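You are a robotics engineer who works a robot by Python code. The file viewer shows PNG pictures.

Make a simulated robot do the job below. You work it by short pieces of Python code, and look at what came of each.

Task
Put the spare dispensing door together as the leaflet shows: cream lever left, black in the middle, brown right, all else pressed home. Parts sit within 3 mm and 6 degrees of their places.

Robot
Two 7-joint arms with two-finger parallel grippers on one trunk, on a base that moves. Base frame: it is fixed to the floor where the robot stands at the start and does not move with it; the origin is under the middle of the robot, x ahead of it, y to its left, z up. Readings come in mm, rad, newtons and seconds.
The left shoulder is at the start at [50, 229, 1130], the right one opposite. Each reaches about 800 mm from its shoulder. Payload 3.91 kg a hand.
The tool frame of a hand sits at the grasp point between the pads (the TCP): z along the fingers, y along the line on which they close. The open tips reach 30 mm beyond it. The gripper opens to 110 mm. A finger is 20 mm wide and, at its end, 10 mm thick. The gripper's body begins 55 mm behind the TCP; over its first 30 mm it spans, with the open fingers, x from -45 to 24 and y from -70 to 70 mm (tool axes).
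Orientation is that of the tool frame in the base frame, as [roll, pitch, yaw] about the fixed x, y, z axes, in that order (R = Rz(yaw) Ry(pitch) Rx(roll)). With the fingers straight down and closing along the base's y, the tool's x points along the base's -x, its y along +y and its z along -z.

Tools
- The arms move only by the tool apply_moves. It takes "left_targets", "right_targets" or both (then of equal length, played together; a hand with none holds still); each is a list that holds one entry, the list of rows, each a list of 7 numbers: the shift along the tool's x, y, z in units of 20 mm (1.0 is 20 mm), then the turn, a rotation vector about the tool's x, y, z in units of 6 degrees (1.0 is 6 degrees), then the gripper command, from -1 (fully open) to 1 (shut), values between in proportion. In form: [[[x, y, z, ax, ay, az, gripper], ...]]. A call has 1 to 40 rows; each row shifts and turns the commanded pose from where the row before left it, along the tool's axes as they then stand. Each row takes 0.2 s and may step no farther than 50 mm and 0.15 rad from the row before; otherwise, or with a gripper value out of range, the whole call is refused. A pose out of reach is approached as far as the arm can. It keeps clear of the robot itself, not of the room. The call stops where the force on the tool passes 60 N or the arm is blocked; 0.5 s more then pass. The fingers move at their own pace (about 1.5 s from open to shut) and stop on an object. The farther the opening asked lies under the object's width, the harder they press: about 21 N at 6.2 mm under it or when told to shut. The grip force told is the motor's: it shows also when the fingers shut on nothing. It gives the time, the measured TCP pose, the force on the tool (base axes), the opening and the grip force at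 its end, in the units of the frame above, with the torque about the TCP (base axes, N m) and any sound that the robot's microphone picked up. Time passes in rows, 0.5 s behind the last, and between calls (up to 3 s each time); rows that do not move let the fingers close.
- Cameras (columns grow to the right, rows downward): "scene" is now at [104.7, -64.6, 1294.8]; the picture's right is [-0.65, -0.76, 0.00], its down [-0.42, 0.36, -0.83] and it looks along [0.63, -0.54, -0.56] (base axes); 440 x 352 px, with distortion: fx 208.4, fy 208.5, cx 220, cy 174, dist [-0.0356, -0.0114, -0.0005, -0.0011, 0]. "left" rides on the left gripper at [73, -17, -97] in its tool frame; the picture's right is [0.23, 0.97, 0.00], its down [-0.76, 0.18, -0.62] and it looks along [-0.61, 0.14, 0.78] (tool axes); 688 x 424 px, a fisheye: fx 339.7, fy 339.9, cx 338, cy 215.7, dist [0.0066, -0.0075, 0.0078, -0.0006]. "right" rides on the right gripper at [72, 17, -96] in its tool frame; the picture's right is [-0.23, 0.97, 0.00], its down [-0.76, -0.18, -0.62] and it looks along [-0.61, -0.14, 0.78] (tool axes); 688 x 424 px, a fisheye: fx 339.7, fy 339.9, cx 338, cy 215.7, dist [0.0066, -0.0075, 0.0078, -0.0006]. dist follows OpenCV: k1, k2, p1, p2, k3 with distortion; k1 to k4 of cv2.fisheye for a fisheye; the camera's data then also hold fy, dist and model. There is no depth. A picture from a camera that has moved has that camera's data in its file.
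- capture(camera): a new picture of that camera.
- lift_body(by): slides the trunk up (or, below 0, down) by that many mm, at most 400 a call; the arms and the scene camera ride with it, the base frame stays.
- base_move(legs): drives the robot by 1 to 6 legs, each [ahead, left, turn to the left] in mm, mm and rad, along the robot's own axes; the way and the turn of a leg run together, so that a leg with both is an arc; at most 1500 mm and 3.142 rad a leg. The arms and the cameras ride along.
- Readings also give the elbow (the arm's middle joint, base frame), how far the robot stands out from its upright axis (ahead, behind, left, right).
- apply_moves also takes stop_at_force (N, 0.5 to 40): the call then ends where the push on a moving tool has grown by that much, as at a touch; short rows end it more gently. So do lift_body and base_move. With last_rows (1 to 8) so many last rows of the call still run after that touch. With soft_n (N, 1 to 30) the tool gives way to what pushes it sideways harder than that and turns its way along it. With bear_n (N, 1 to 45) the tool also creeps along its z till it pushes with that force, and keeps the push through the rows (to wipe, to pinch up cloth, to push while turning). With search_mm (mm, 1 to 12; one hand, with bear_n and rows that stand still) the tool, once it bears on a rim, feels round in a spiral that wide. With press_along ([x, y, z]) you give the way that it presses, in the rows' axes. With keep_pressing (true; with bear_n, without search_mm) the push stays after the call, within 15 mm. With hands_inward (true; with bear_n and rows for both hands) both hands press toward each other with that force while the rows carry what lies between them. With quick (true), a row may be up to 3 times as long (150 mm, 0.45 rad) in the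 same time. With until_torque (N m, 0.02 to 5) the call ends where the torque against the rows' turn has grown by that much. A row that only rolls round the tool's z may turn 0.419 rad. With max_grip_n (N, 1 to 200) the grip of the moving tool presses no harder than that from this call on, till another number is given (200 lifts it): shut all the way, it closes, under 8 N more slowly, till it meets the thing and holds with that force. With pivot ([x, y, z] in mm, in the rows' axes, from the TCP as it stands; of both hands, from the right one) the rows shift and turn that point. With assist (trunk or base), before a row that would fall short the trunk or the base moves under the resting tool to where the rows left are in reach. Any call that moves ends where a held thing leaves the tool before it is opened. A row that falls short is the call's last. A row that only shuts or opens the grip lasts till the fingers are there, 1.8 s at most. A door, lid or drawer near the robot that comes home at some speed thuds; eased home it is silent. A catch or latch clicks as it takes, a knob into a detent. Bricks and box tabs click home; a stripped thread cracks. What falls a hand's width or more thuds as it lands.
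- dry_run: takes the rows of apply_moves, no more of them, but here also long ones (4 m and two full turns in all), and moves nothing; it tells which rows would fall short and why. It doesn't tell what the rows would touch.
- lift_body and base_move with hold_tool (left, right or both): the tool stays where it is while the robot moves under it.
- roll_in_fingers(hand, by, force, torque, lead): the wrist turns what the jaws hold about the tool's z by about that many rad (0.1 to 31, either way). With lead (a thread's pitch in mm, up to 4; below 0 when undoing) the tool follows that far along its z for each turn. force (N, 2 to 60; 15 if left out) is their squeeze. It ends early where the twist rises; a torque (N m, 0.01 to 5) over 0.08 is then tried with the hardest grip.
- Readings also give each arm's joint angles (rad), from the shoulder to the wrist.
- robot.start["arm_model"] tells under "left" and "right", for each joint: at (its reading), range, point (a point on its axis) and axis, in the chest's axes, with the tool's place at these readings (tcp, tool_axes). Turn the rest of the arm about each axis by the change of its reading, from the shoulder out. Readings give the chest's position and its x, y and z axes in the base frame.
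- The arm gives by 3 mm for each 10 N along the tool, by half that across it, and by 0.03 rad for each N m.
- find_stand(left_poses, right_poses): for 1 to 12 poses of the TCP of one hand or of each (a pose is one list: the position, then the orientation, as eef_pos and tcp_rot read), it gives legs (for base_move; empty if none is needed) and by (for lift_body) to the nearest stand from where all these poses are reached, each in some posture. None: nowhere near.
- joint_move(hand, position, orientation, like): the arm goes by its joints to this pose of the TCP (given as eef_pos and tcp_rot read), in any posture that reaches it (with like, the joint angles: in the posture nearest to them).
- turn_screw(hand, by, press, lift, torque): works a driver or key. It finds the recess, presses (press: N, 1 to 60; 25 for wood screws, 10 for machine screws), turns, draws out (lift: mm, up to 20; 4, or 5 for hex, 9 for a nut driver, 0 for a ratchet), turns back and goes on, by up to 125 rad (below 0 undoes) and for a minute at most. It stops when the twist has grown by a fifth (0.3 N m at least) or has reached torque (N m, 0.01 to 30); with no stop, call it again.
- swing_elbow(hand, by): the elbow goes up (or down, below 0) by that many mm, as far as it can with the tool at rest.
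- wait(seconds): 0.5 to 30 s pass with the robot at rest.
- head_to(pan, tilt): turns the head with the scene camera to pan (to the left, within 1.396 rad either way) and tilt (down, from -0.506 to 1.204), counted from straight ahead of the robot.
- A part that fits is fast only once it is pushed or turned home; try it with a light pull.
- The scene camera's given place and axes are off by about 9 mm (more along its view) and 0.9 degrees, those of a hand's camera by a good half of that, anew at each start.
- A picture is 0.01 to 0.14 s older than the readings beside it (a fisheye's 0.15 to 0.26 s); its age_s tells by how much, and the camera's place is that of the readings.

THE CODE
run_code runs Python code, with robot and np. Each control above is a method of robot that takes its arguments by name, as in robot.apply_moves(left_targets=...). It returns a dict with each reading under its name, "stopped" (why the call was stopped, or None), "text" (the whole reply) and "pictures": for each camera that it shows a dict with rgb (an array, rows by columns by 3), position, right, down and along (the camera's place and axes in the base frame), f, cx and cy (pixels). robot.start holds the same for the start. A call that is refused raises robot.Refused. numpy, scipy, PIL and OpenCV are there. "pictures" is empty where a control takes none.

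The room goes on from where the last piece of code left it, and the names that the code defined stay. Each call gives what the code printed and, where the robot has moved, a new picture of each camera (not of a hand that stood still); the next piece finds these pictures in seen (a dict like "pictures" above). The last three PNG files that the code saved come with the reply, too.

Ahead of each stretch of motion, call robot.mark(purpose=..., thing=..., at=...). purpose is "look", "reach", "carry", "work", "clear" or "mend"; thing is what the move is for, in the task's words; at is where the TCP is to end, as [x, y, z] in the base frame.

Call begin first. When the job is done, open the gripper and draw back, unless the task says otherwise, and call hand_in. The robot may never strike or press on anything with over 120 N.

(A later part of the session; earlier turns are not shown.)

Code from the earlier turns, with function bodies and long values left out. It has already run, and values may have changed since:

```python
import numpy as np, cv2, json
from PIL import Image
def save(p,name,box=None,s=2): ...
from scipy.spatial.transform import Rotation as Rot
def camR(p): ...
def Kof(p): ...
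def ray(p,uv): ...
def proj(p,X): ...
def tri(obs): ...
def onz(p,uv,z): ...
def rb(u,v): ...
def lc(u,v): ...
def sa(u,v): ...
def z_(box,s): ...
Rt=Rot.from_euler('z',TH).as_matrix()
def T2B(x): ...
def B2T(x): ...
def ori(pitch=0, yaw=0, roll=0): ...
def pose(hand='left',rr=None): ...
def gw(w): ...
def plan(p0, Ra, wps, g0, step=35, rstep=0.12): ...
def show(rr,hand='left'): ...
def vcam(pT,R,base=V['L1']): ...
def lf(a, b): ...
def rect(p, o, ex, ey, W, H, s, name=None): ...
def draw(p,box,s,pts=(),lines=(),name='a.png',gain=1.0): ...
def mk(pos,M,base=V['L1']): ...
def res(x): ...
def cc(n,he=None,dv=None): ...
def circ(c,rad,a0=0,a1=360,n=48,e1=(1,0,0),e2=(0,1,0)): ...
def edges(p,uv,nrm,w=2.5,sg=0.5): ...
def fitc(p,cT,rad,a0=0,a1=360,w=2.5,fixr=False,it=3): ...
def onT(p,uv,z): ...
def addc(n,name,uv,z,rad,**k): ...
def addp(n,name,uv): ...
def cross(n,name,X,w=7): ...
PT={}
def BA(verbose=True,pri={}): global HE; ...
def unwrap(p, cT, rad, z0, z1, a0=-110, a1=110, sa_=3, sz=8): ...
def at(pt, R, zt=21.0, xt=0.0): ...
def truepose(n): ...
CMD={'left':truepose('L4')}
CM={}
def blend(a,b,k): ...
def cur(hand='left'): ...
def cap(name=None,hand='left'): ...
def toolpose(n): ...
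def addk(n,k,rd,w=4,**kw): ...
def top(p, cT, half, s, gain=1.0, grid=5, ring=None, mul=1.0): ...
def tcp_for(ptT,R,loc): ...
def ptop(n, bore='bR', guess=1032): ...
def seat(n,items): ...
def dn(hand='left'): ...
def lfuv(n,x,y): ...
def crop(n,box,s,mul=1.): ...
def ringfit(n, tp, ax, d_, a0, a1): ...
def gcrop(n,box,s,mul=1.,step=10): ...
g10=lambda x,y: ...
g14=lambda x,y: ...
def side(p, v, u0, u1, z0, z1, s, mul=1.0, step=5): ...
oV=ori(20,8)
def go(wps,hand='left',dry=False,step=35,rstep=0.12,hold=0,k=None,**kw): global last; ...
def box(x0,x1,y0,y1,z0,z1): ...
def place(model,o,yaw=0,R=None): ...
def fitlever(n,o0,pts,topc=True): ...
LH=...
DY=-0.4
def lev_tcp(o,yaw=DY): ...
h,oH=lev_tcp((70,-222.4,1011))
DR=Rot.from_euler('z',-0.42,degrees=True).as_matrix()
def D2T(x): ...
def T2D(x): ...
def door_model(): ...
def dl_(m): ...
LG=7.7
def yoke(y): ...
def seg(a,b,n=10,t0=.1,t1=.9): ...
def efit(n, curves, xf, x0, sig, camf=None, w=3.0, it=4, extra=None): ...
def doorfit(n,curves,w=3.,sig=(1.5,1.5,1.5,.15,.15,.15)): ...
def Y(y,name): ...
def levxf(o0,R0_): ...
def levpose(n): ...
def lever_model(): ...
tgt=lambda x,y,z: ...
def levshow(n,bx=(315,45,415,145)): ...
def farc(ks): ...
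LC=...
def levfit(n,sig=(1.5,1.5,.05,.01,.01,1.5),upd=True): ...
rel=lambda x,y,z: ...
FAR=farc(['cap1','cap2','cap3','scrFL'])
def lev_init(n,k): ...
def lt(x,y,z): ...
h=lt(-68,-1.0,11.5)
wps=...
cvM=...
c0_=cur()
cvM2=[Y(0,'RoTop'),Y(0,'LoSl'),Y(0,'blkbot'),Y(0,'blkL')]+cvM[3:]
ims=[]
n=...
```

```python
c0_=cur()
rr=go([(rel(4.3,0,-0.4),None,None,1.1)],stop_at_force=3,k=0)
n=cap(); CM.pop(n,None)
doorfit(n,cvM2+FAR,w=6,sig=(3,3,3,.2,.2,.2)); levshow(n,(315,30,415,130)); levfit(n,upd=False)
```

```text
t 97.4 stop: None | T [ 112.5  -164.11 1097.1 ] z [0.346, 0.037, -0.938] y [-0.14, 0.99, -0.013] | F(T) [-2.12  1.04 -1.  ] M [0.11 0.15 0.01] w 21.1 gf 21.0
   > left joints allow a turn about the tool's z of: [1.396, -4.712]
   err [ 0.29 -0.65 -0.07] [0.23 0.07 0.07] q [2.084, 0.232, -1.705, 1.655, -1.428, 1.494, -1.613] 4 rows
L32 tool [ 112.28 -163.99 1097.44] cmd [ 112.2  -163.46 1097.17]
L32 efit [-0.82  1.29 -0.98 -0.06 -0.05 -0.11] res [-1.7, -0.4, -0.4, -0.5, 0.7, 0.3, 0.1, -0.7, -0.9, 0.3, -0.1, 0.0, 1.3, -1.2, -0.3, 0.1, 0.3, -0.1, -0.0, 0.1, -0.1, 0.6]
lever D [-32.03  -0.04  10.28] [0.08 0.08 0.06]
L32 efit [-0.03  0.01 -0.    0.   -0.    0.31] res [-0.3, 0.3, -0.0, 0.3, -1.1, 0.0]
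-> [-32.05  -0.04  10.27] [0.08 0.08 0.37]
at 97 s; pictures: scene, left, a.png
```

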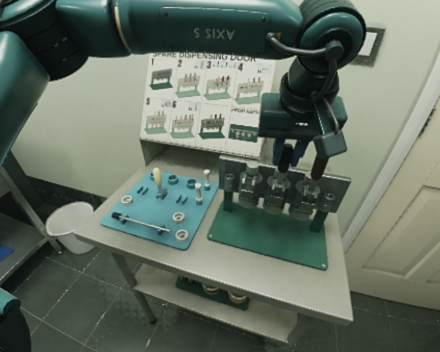

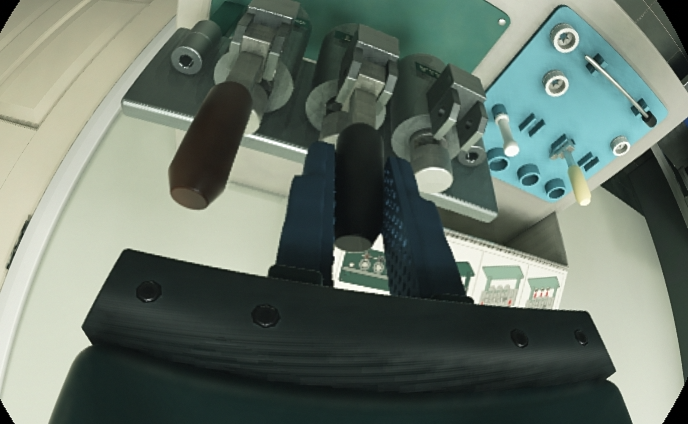

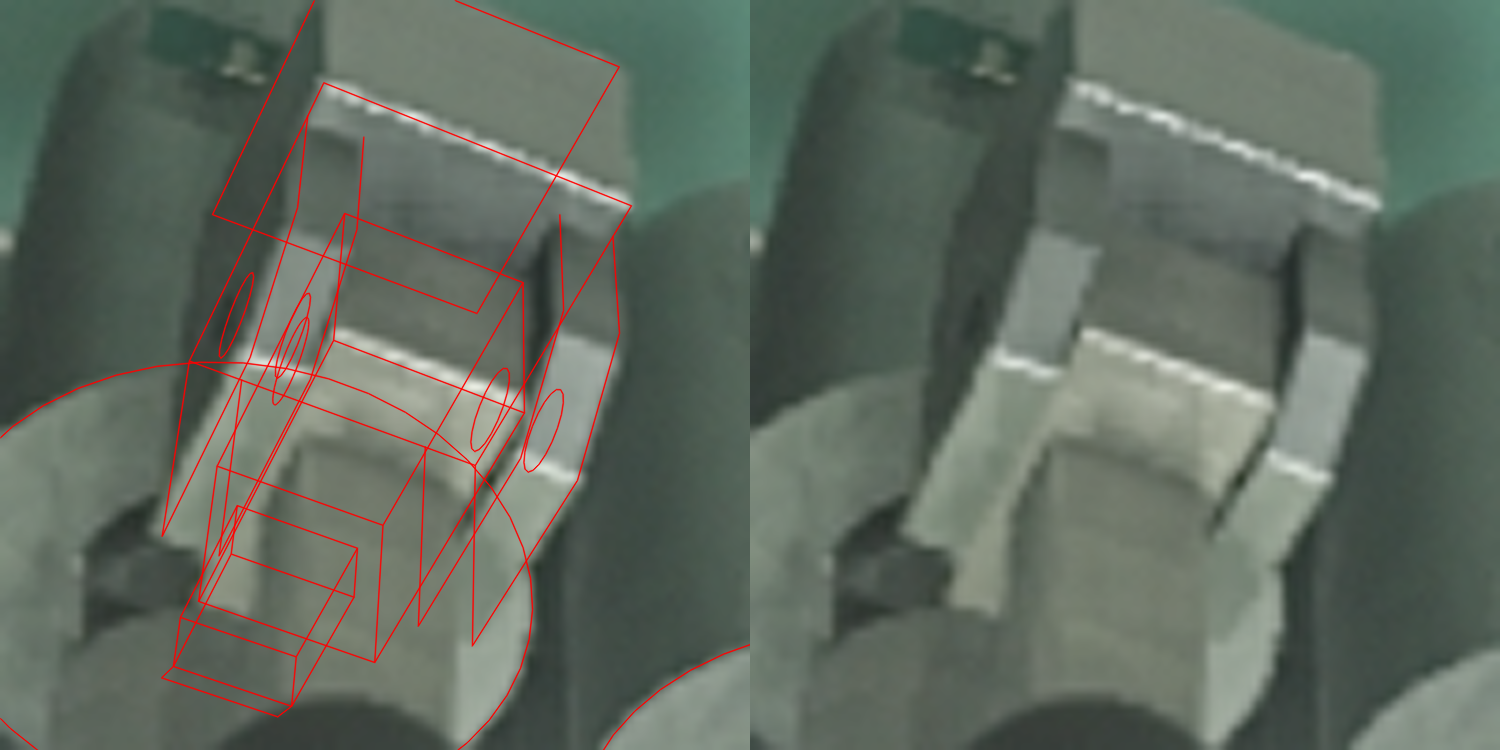

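```python
c0_=cur()
robot.mark(purpose="clear",thing="black lever",at=T2B(c0_+[-14,0,48]).round().tolist())
rr=go([(rel(-0.2,0,-0.8),None,None),(rel(-0.2,0,-0.8),None,gw(36))],k=0)
n=cap(); CM.pop(n,None); im1=crop(n,(315,30,415,130),7.5,1.4)
c0_=cur(); g=at((PT['cream'][0],PT['cream'][1],911),oV,zt=16)
rr=go([(c0_+[-14,0,48],None,gw(50),25)])
robot.mark(purpose="reach",thing="cream lever",at=T2B(g).round().tolist())
rr=go([((95,-60,1138),oV,gw(50),42),((122,90,1080),oV,None,42),((165,163,1010),oV,None,35),(g+[0,0,50],oV,None,20)],hold=1)
n=cap(); CM.pop(n,None)
seat(n,[('cream',7.2,dict(w=6)),('plugF',8.9,dict(w=5)),('plugB',8.9,dict(w=5)),('cap3',15.7,dict(w=5,a0=-90,a1=90))])
Image.fromarray(np.hstack([im1,draw(cc(n),(280,0,430,150),5,lines=[T2B(circ(PT['cream'],7.1))],name=None)])).save('a.png')
```

```text
t 98.0 stop: None | T [ 112.95 -164.94 1097.3 ] z [0.346, 0.037, -0.938] y [-0.14, 0.99, -0.013] | F(T) [0.32 0.47 0.  ] M [ 0.01 -0.03 -0.01] w 36.3 gf 0.0
   > left joints allow a turn about the tool's z of: [1.396, -4.712]
   err [ 0.95 -1.48  0.93] [0.23 0.07 0.07] q [2.082, 0.229, -1.705, 1.649, -1.429, 1.494, -1.614] 2 rows
L33 tool [ 112.41 -164.21 1096.67] cmd [ 112.   -163.46 1096.37]
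t 98.9 stop: None | T [  97.49 -163.18 1144.8 ] z [0.344, 0.035, -0.938] y [-0.137, 0.99, -0.014] | F(T) [ 0.3  -0.55  0.3 ] M [ 0.01 -0.01  0.  ] w 50.5 gf 0.1
   > left joints allow a turn about the tool's z of: [1.396, -5.061]
   err [-0.51  0.28  0.43] [ 0.16  0.18 -0.12] q [2.152, 0.234, -1.639, 1.625, -1.356, 1.576, -1.637] 2 rows
t 102.2 stop: None | T [183.99 172.53 975.2 ] z [0.341, 0.048, -0.939] y [-0.137, 0.991, 0.0] | F(T) [-0.41  0.03 -0.3 ] M [-0.01 -0.    0.01] w 50.5 gf 0.0
   > left joints allow a turn about the tool's z of: [0.698, -5.236]
   err [ 0.53 -0.76 -0.84] [ 0.04 -0.16 -0.12] q [1.852, 1.038, -1.868, 1.707, -1.695, 1.251, -2.321] 15 rows
L34 tool [184.07 172.37 975.53] cmd [183.83 172.75 975.45]
L34 cream [188.88 172.62 932.91] 7.11 0.09
L34 plugF [195.7   47.71 900.35] 8.95 0.09
L34 plugB [266.89  46.55 899.49] 9.1 0.13
L34 cap3 [133.28 259.44 840.4 ] 15.59 0.05
L34 dv [ 0.25  1.32  0.38  0.07 -0.09 -0.2 ] res [ 0.2 -0.7 -0.2  1.  -0.1 -0.4  0.1  0.7]
at 102 s; pictures: scene, left, a.png
```

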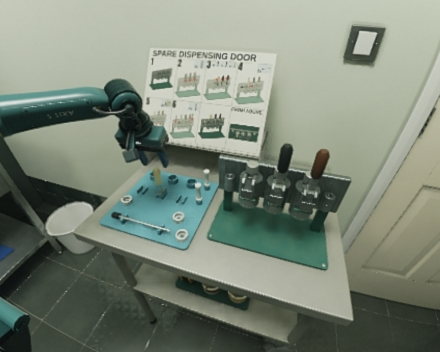

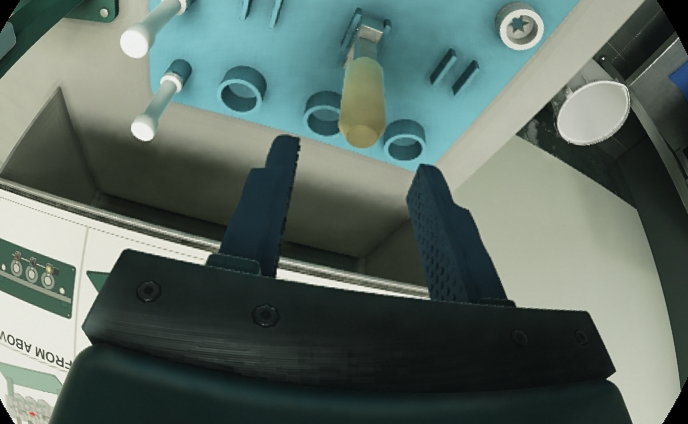

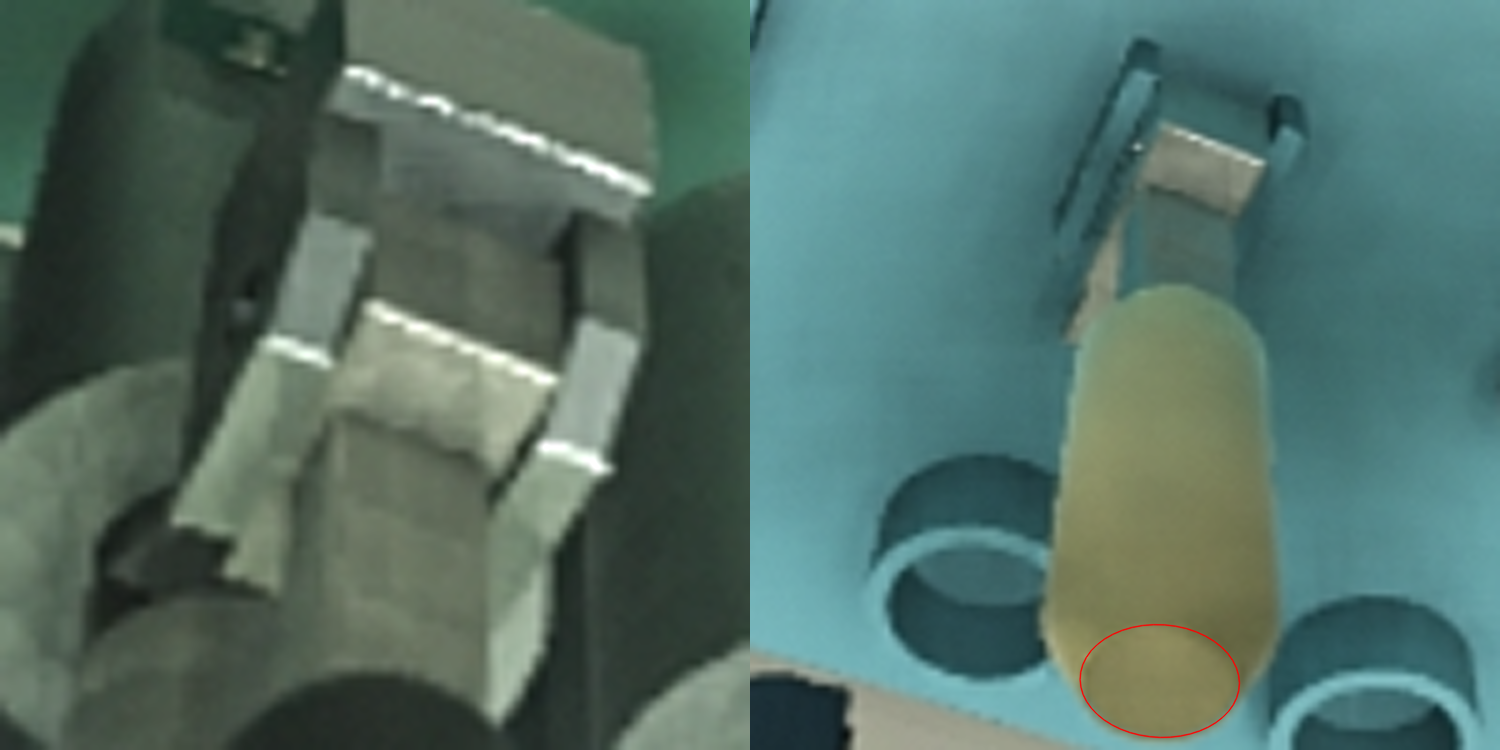

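```python
CMD['left']=truepose('L34')
g=at((PT['cream'][0],PT['cream'][1]+1.0,911),oV,zt=16)
robot.mark(purpose="reach",thing="cream lever",at=T2B(g).round().tolist())
rr=go([(g,oV,gw(40),17),(g,oV,1.0)])
n=cap(); CM.pop(n,None)
seat(n,[('plugF',8.9,dict(w=6)),('plugB',8.9,dict(w=5)),('cap3',15.7,dict(w=4))])
lev_init(n,'cream')
```

```text
t 103.9 stop: None | T [184.98 170.98 924.5 ] z [0.334, 0.047, -0.941] y [-0.139, 0.99, 0.001] | F(T) [-1.09 -0.71 -0.2 ] M [ 0.    0.   -0.02] w 21.4 gf 21.0
   > left joints allow a turn about the tool's z of: [0.698, -5.236]
   err [ 1.52 -3.31 -1.54] [-0.01  0.29 -0.  ] q [1.744, 1.028, -1.902, 1.696, -1.766, 1.141, -2.286] 4 rows
L35 tool [184.26 172.6  925.57] cmd [183.68 173.79 925.8 ]
L35 plugF [197.26  46.78 900.35] 9.28 0.2
L35 plugB [269.53  45.38 899.49] 9.46 0.15
L35 cap3 [133.94 260.44 840.4 ] 15.67 0.06
L35 dv [ 0.62  0.78 -0.56  0.28  0.17 -0.11] res [ 0.1  0.2 -0.2 -0.4  0.1  0. ]
L35 efit [ 2.13  0.16 -0.01  0.    0.   -0.62] res [-0.4, 0.1, 0.3, 0.5, -0.5, -0.0]
-> [  36.03  337.08 -162.71] [ 0.   0.  -0.2]
shift [ 2.12  0.16 -0.02] in hand [26.48  1.07 84.6 ]
top offset [ 0.36 -1.31  0.  ] 0.11700688243105777
at 104 s; pictures: scene, left, a.png
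```

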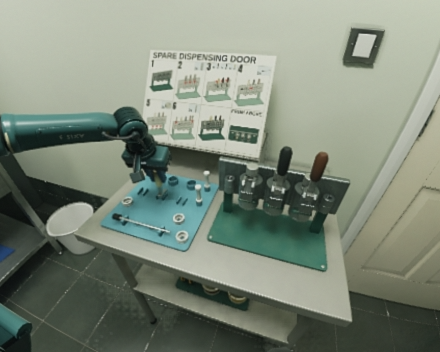

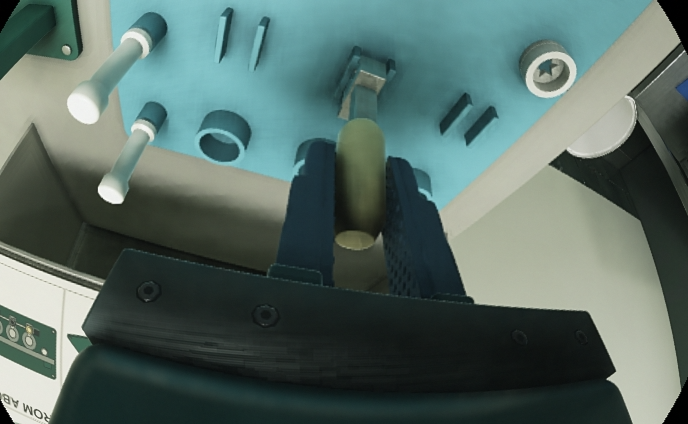

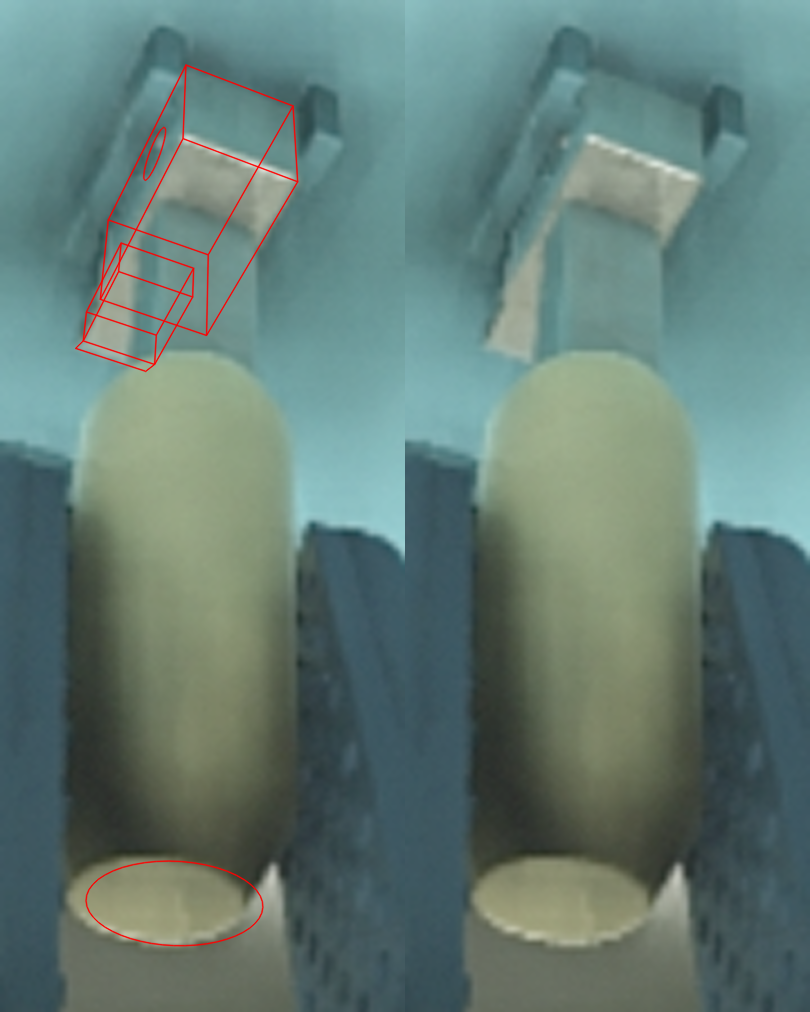

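```python
LH['R']=oH.T@Rt@Rot.from_euler('z',DY,degrees=True).as_matrix()
c0_=cur()
h=lt(-68,59.6,11.5)
wps=[(c0_+[0,0,18],None,None,9),((135,155,1000),None,None,32),((75,65,1075),oH,None,42),((52,-45,1098),oH,None,42),(lt(-97,62,11.5),oH,None,35),(lt(-78,59.6,11.5),oH,None,10),(h,oH,None,5)]
robot.mark(purpose="carry",thing="cream lever to the left yoke",at=T2B(lt(-34,60,10)).round().tolist())
rr=go(wps,hold=1,k=.5)
n=cap(); CM.pop(n,None)
cvL=[Y(60,'RoSl'),Y(60,'RiSl'),Y(60,'RoTop'),Y(0,'blkbot'),Y(0,'blkL'),Y(0,'LoSl'),Y(0,'RoSl'),Y(-60,'blkbot'),Y(-60,'LoSl'),
    circ((0,60,0),24.9,215,300,16),circ((12.8,112,-20),11.5,-60,120,16),circ((12.8,-112,-20),11.5,-100,30,16),circ((0,0,0),24.9,30,130,16),circ((0,-60,0),24.9,30,130,16)]
doorfit(n,cvL+FAR+farc(['plugF']),w=6,sig=(3,3,3,.2,.2,.2)); levfit(n); levshow(n)
draw(cc(n),(100,10,600,260),3.0,lines=dl_(cvL+FAR),name='b.png',gain=1.4);
```

```text
t 108.1 stop: None | T [  79.22 -104.1  1101.4 ] z [0.345, 0.032, -0.938] y [-0.14, 0.99, -0.017] | F(T) [ 0.22  0.45 -1.7 ] M [ 0.01 -0.02  0.01] w 21.4 gf 21.0
   > left joints allow a turn about the tool's z of: [1.396, -5.061]
   err [ 1.58 -1.26  2.47] [-0.12  0.11  0.1 ] q [2.08, 0.45, -1.655, 1.908, -1.445, 1.538, -1.566] 19 rows
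L36 tool [  78.77 -103.74 1100.8 ] cmd [  78.43 -103.47 1100.17]
L36 efit [-0.7   1.09 -1.28 -0.06  0.07 -0.09] res [0.5, -0.1, -0.9, -0.7, -1.7, -0.6, 0.6, -0.5, -0.6, -0.1, -0.7, 0.4, 0.2, -0.0, -0.0, -0.0, 0.1, 0.9, 0.2]
L36 efit [ 0.11  0.11  0.    0.   -0.   -0.06] res [-0.5, -0.0, 0.3, 0.3, -0.0, -0.0]
-> [-67.64  59.21  12.69] [-0.18  0.23  0.05]
lever D [-67.65  59.2   12.7 ] [-0.18  0.23  0.05]
at 108 s; pictures: scene, left, a.png, b.png
```

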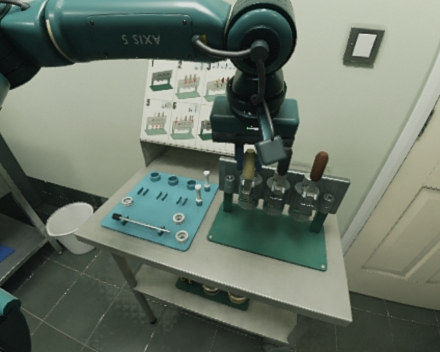

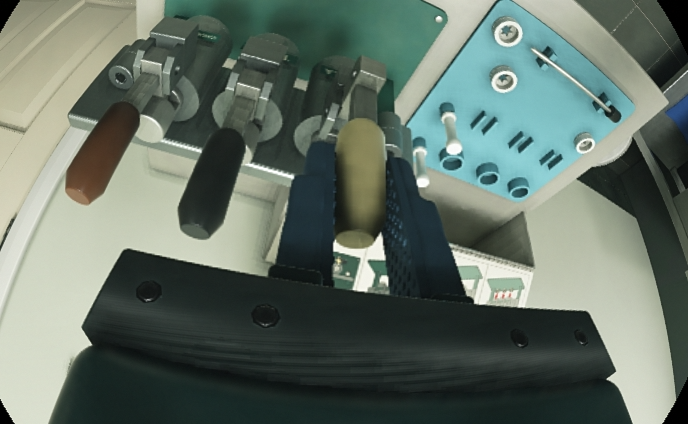

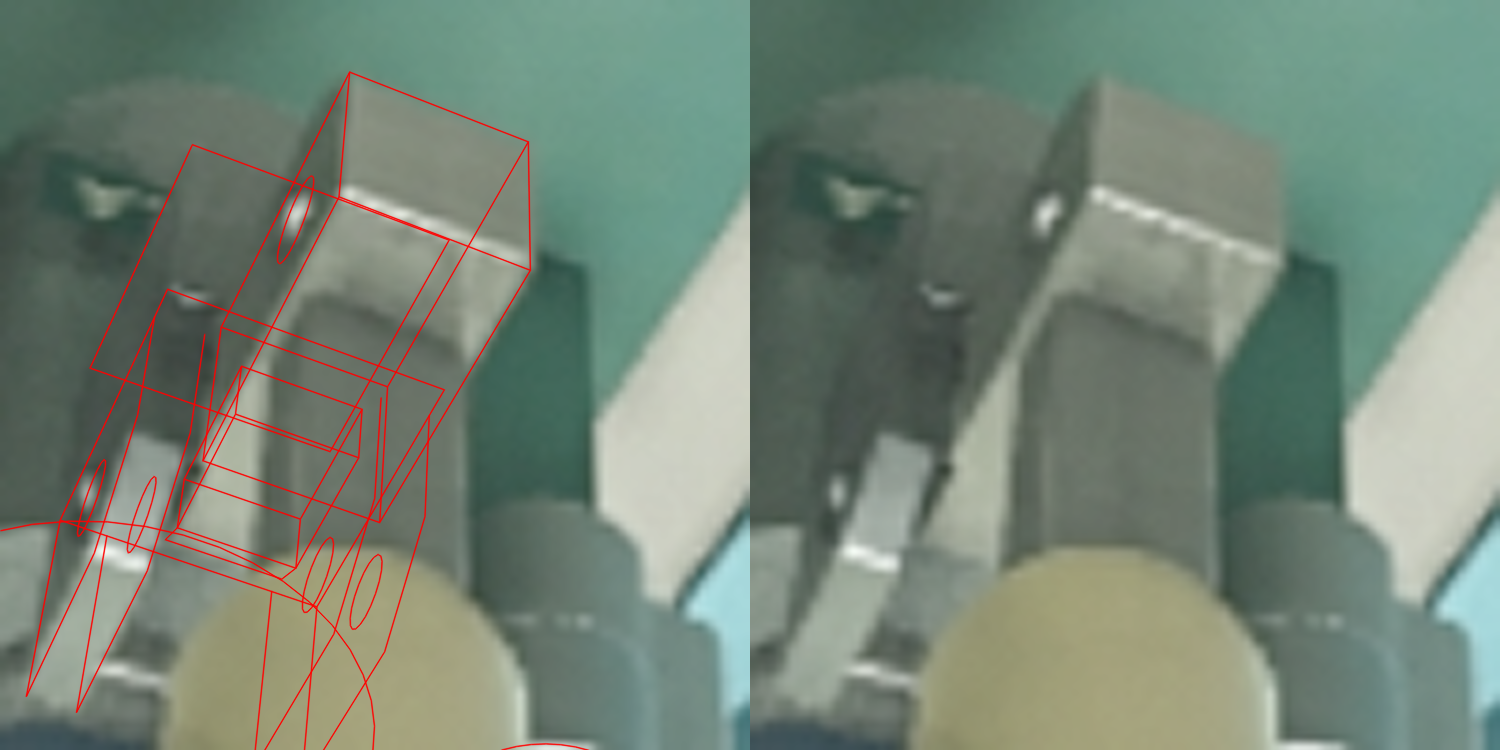

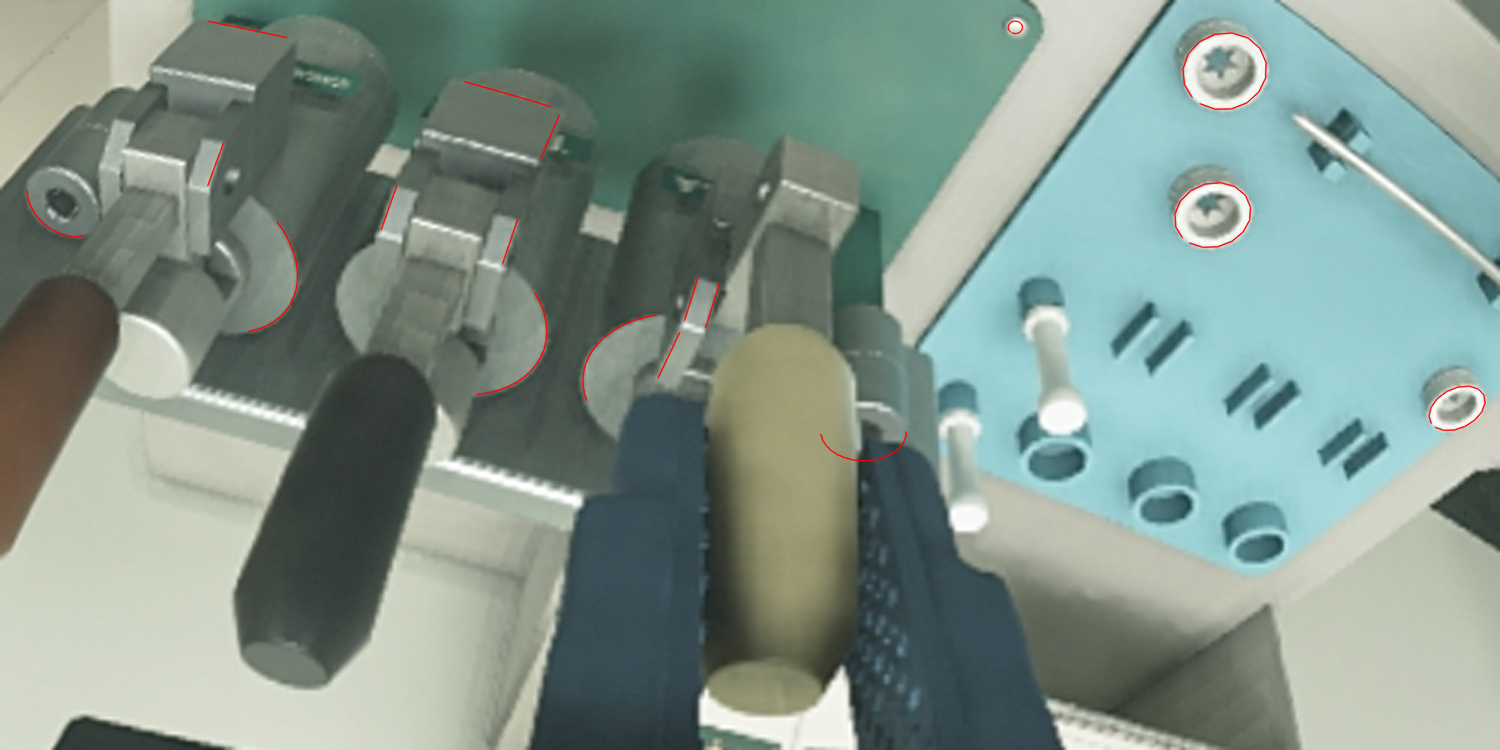

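```python
c0_=cur(); dz=-2.3
robot.mark(purpose="work",thing="slide the cream lever's toe into the slot",at=T2B(lt(-34,60,10)).round().tolist())
rr=go([(rel(3.5,0.8,dz*.6),None,None,2.3),(rel(9,0.8,dz),None,None,2),(rel(22,0.8,dz),None,None,4.4),(rel(31,0.8,dz),None,None,2.3),(rel(35.4,0.8,dz-.3),None,None,1.1)],stop_at_force=3.2,k=0)
n=cap(); CM.pop(n,None)
cvL2=[Y(60,'RoTop'),Y(60,'LoSl'),Y(60,'blkbot'),Y(60,'blkL')]+cvL[3:10]+cvL[11:]
doorfit(n,cvL2+FAR,w=6,sig=(3,3,3,.2,.2,.2)); levshow(n,(315,30,415,130)); levfit(n,upd=False)
```

```text
t 111.9 stop: None | T [ 113.29 -104.81 1097.2 ] z [0.343, 0.032, -0.939] y [-0.14, 0.99, -0.017] | F(T) [ 0.14 -0.79  0.7 ] M [-0.01  0.06  0.01] w 21.4 gf 21.0
   > left joints allow a turn about the tool's z of: [1.222, -4.712]
   err [-0.54 -1.88 -0.37] [-0.08  0.17  0.05] q [2.042, 0.429, -1.672, 1.791, -1.48, 1.524, -1.663] 17 rows
L37 tool [ 113.75 -103.36 1097.56] cmd [ 113.83 -102.93 1097.57]
L37 efit [-0.71  1.57 -1.42  0.04 -0.15  0.01] res [-1.7, -0.5, -0.4, -0.2, -0.5, -0.6, -0.4, 0.7, -0.5, -0.6, 0.3, -0.3, -0.1, -0.0, 0.1, -0.0, -0.1, -0.7]
lever D [-33.06  60.34   8.69] [-0.06  0.15  0.1 ]
L37 efit [-0.01 -0.09 -0.    0.   -0.    0.38] res [-0.5, 0.5, -0.7, 0.1, -0.2, 0.4]
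-> [-33.07  60.25   8.69] [-0.06  0.15  0.48]
at 112 s; pictures: scene, left, a.png
```

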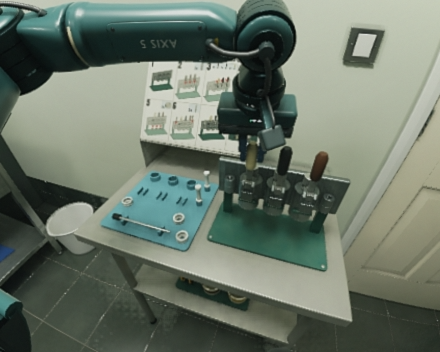

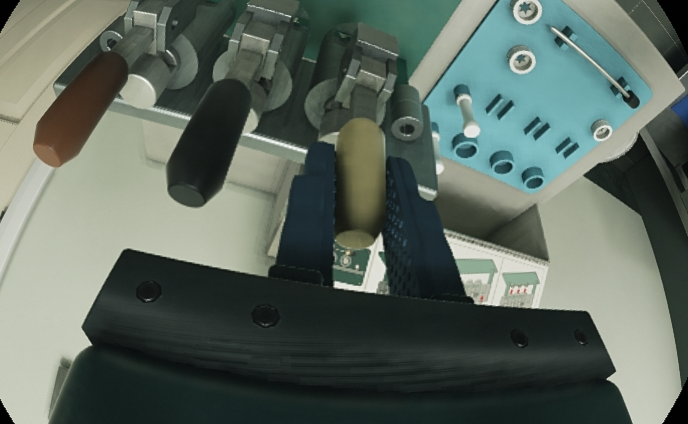

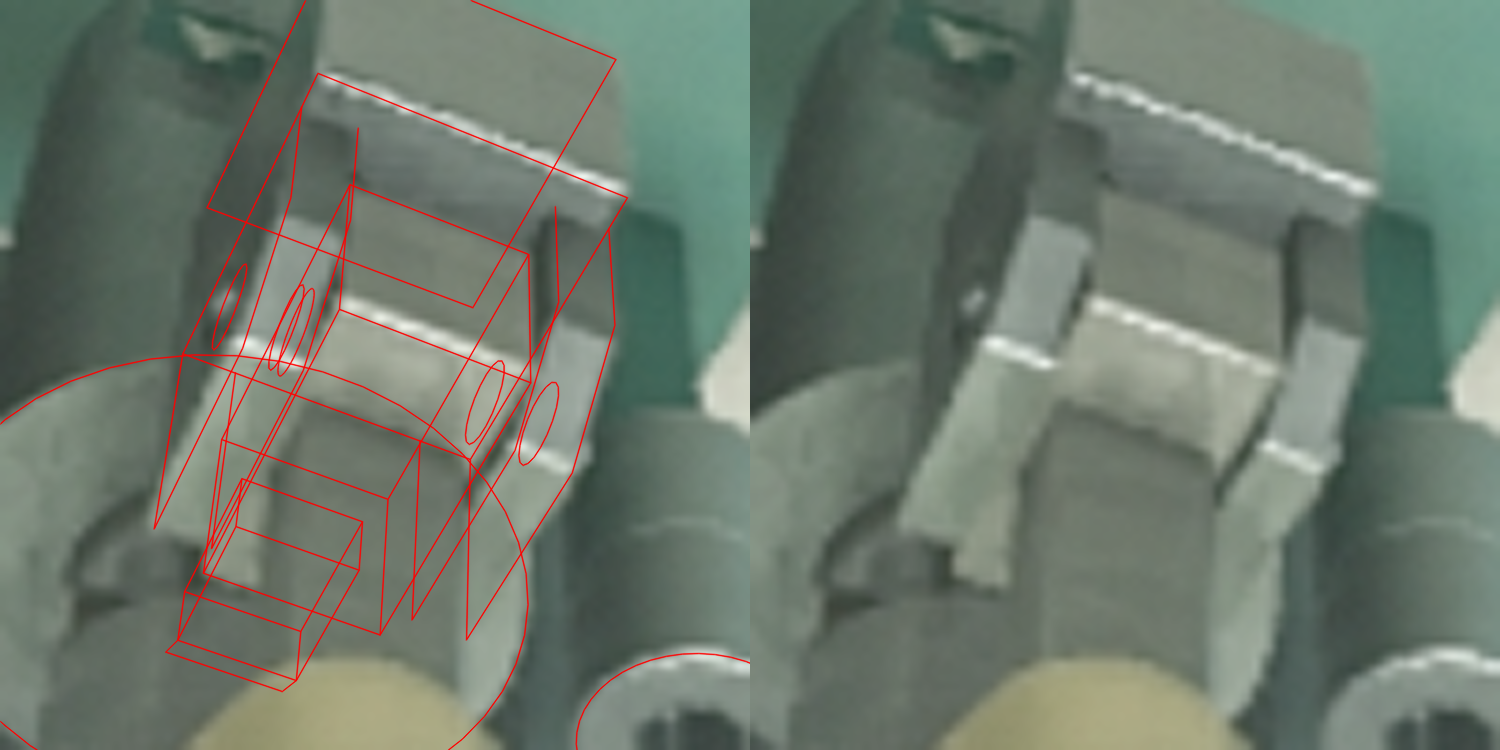

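```python
c0_=cur()
rr=go([(rel(1.7,0,0.3),None,None,0.9)],stop_at_force=3,k=0)
n=cap(); CM.pop(n,None)
doorfit(n,cvL2+FAR,w=6,sig=(3,3,3,.2,.2,.2)); levshow(n,(315,30,415,130)); levfit(n,upd=False)
```

```text
t 112.5 stop: None | T [ 115.11 -101.94 1096.9 ] z [0.342, 0.031, -0.939] y [-0.14, 0.99, -0.018] | F(T) [-0.29 -0.66 -0.1 ] M [-0.04  0.11  0.  ] w 21.4 gf 20.9
   > left joints allow a turn about the tool's z of: [1.222, -4.712]
   err [-0.42  1.   -0.97] [-0.14  0.22  0.09] q [2.04, 0.429, -1.674, 1.784, -1.48, 1.524, -1.67] 2 rows
L38 tool [ 115.66 -102.39 1097.46] cmd [ 115.53 -102.94 1097.87]
L38 efit [-1.24  0.34 -0.84  0.03 -0.09 -0.05] res [-1.7, -0.6, -0.6, 0.0, 0.2, -1.1, -0.4, 0.8, -0.4, -0.6, 0.3, -0.2, -0.1, -0.0, 0.1, -0.0, -0.2, 1.3]
lever D [-31.4   60.92   8.76] [-0.11  0.24  0.08]
L38 efit [-1.25 -0.32 -0.   -0.   -0.    0.15] res [0.1, 0.5, -0.2, 0.1, 0.3, 1.4]
-> [-32.65  60.59   8.76] [-0.11  0.24  0.23]
at 113 s; pictures: scene, a.png
```

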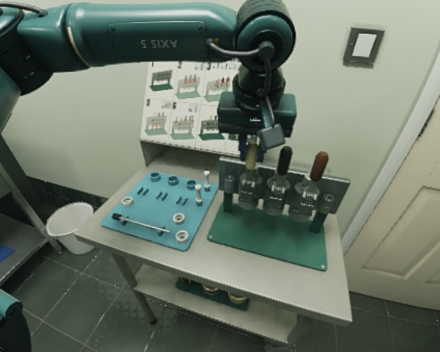

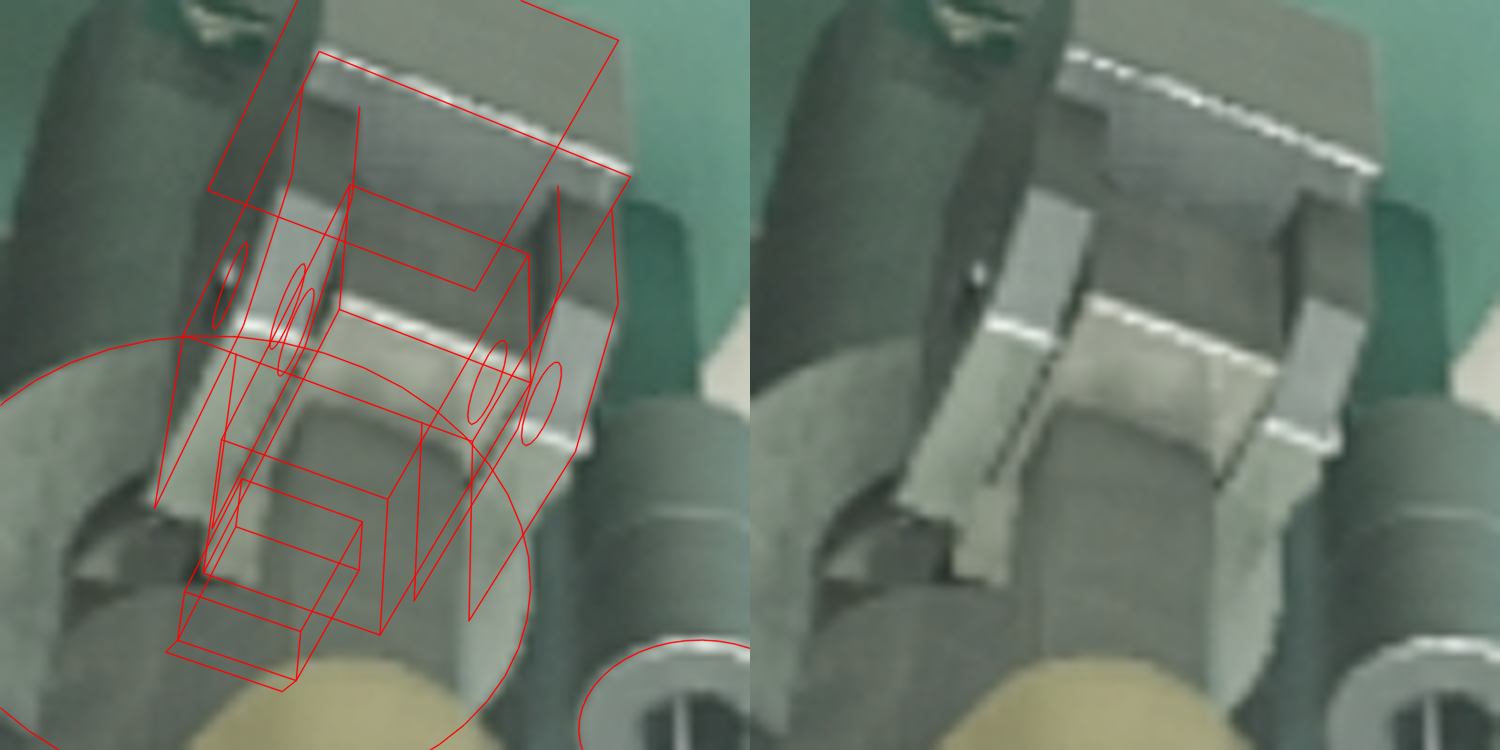

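```python
c0_=cur()
robot.mark(purpose="clear",thing="cream lever",at=T2B(c0_+[-14,0,48]).round().tolist())
rr=go([(None,None,gw(36))],k=0)
n=cap(); CM.pop(n,None); im1=crop(n,(315,30,415,130),6,1.4)
Image.fromarray(np.hstack([im1,gcrop('L37',(545,15,655,115),6,1.2)])).save('a.png')
Image.fromarray(np.vstack([gcrop('L18',(20,125,165,185),10,1.1),np.hstack([gcrop('L15',(490,245,560,315),10,1.2),gcrop('L15',(590,145,665,215),10,1.2)])])).save('b.png')
Image.fromarray(np.hstack([gcrop('L11',(590,130,660,215),10,1.3),gcrop('L29',(618,0,688,85),10,1.3)])).save('c.png')
```

```text
t 113.1 stop: None | T [ 115.66 -101.63 1096.8 ] z [0.343, 0.034, -0.939] y [-0.141, 0.99, -0.016] | F(T) [ 0.75  0.34 -0.5 ] M [-0.02  0.02 -0.01] w 36.1 gf 0.1
   > left joints allow a turn about the tool's z of: [1.222, -4.712]
   err [ 0.13  1.31 -1.07] [0.04 0.13 0.15] q [2.042, 0.429, -1.674, 1.784, -1.484, 1.524, -1.669] 1 rows
L39 tool [ 115.6  -102.39 1097.69] cmd [ 115.53 -102.94 1097.87]
at 113 s; pictures: scene, left, a.png, b.png, c.png
```

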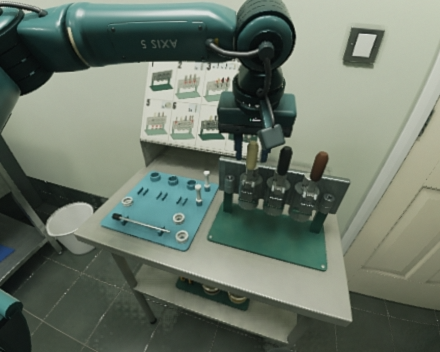

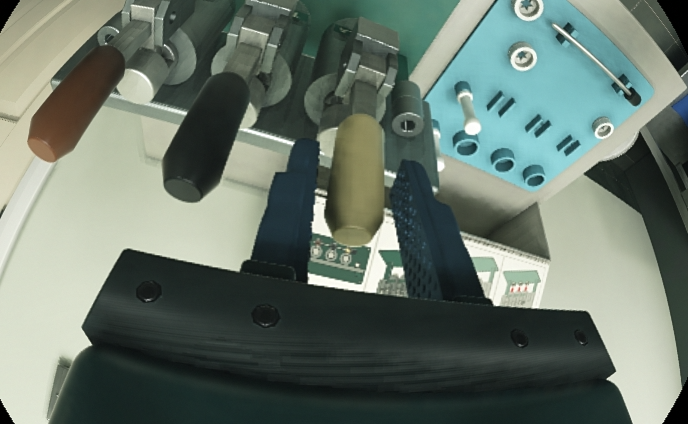

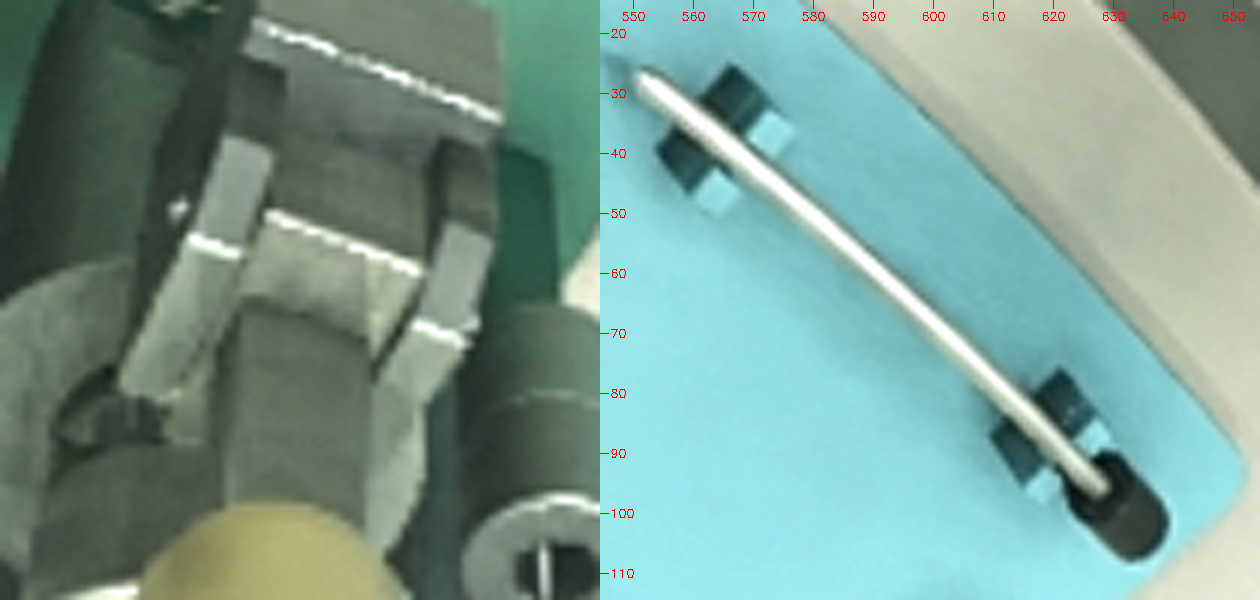

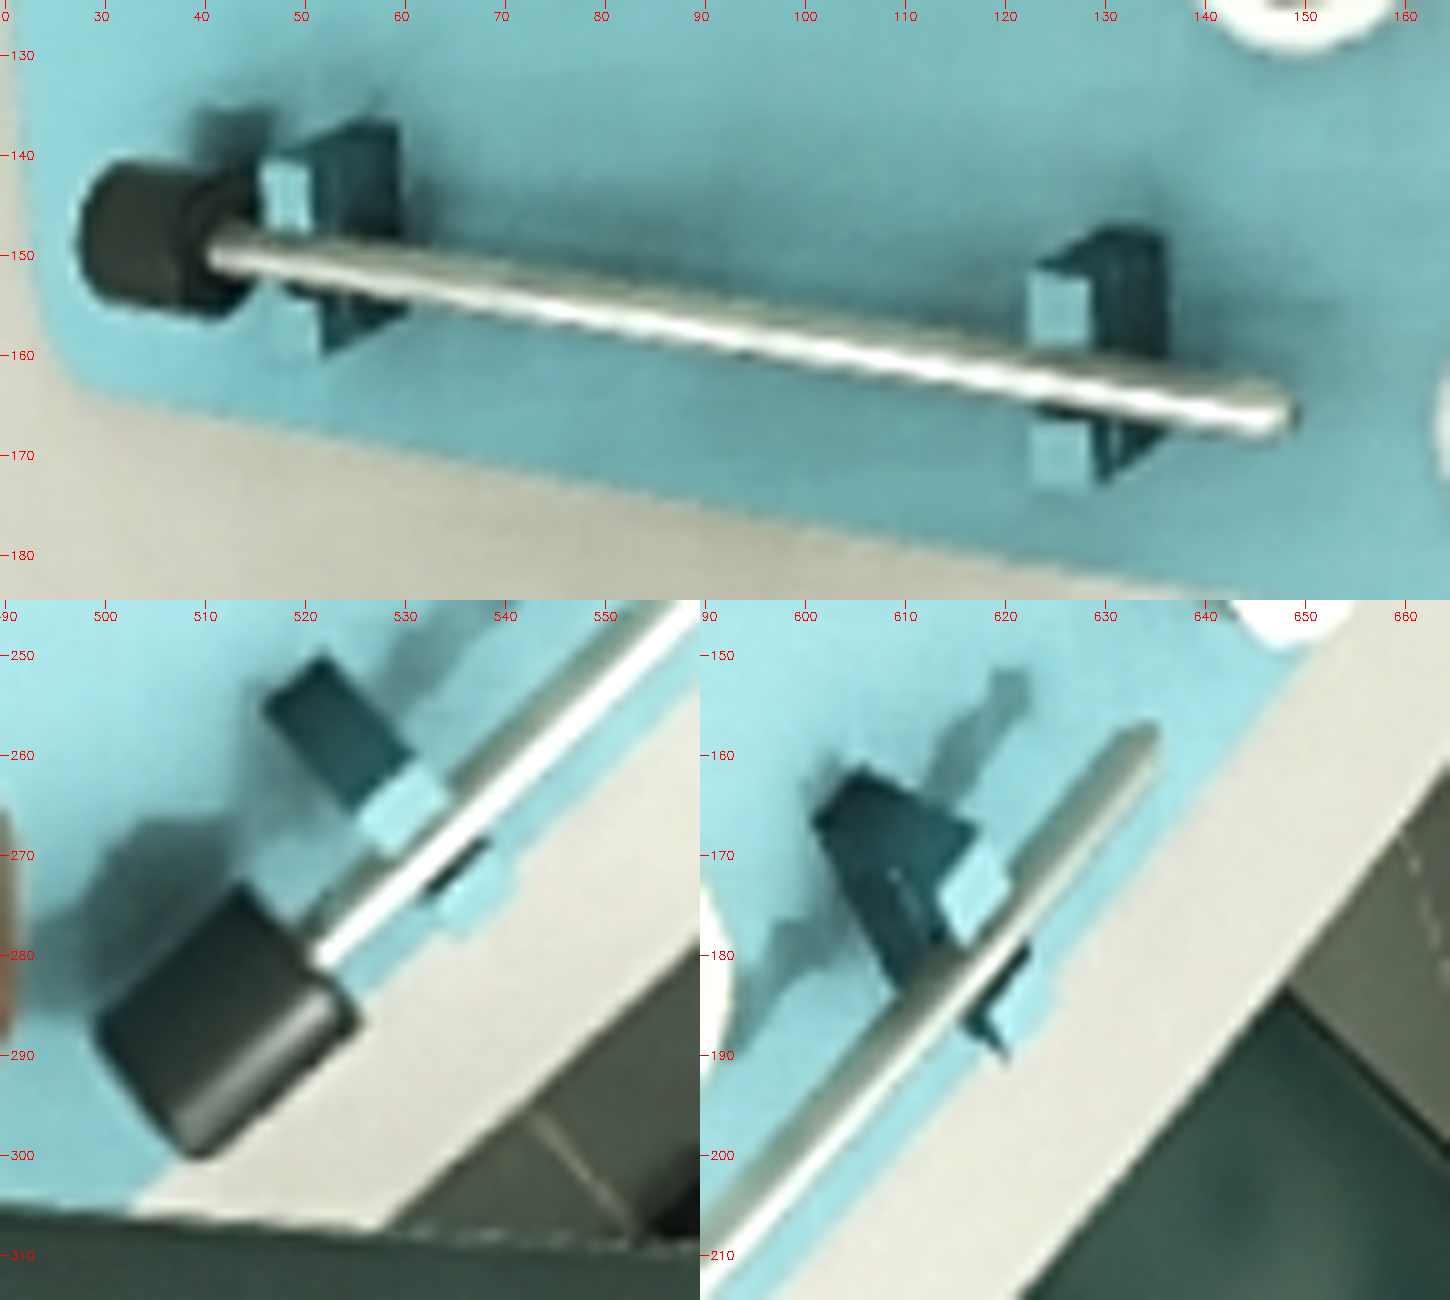

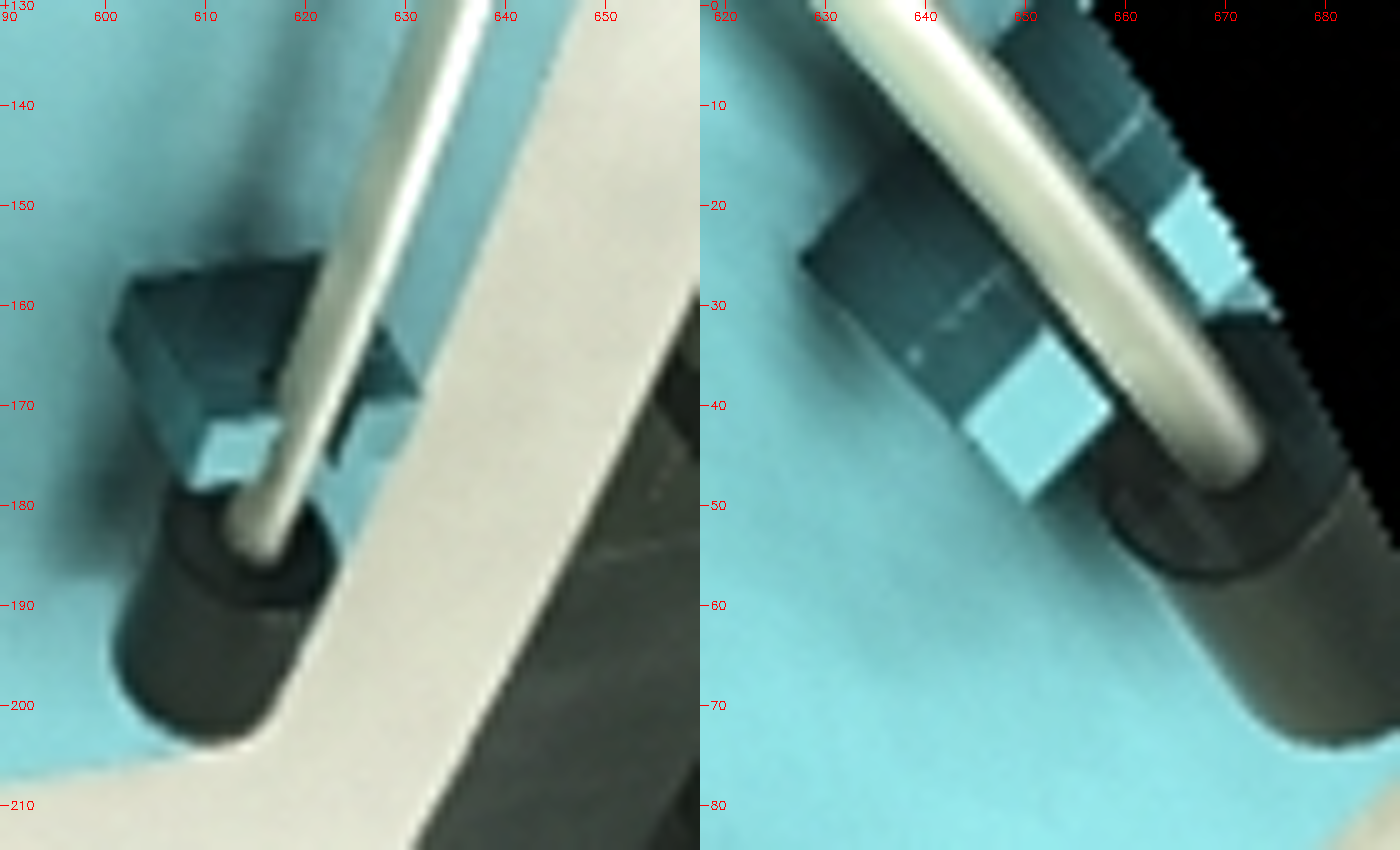

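```python
for nm,o in dict(tip={'L37':(550.3,26.3),'L18':(149.2,165.6),'L15':(634.6,157.2),'L36':z_((100,10),3)(1295,117),'L14':(611.5,146)},
    collar={'L37':(627.5,95.3),'L18':(42,149.8),'L15':(520.3,279.5),'L11':(614.8,182.8),'L29':(669,44.5)}).items():
    X,e=tri([(cc(n),uv) for n,uv in o.items()]); PT['pin_'+nm]=B2T(X); print(nm,B2T(X),[x.tolist() for x in e])
A,B=PT['pin_collar'],PT['pin_tip']; print(np.linalg.norm(A-B))
def pin_model(L=158,rk=8,lk=20,r=2.8):
    m=[circ((0,0,0),rk,e2=(0,0,1)),circ((0,lk,0),rk,e2=(0,0,1)),circ((0,0,0),r,e2=(0,0,1)),circ((0,-L+4,0),r,e2=(0,0,1))]
    return m
pm_=[T2B(A+m) for m in pin_model(np.linalg.norm(A-B))]
Image.fromarray(np.hstack([draw(cc('L11'),(590,160,640,215),10,lines=pm_,name=None,gain=1.5),draw(cc('L15'),(490,255,540,310),10,lines=pm_,name=None,gain=1.5),draw(cc('L18'),(20,120,70,175),10,lines=pm_,name=None,gain=1.5)])).save('a.png')
```

```text
tip [ 66.09  77.48 842.34] [[0.4, 0.2], [-0.4, 0.4], [0.1, 0.6], [-0.4, -0.5], [-0.3, -1.1]]
collar [ 66.9  234.84 842.45] [[-0.2, -0.3], [-0.5, -0.2], [0.4, -0.0], [-0.7, 0.8], [0.2, -1.9]]
157.3615873661429
at 113 s; pictures: a.png
```

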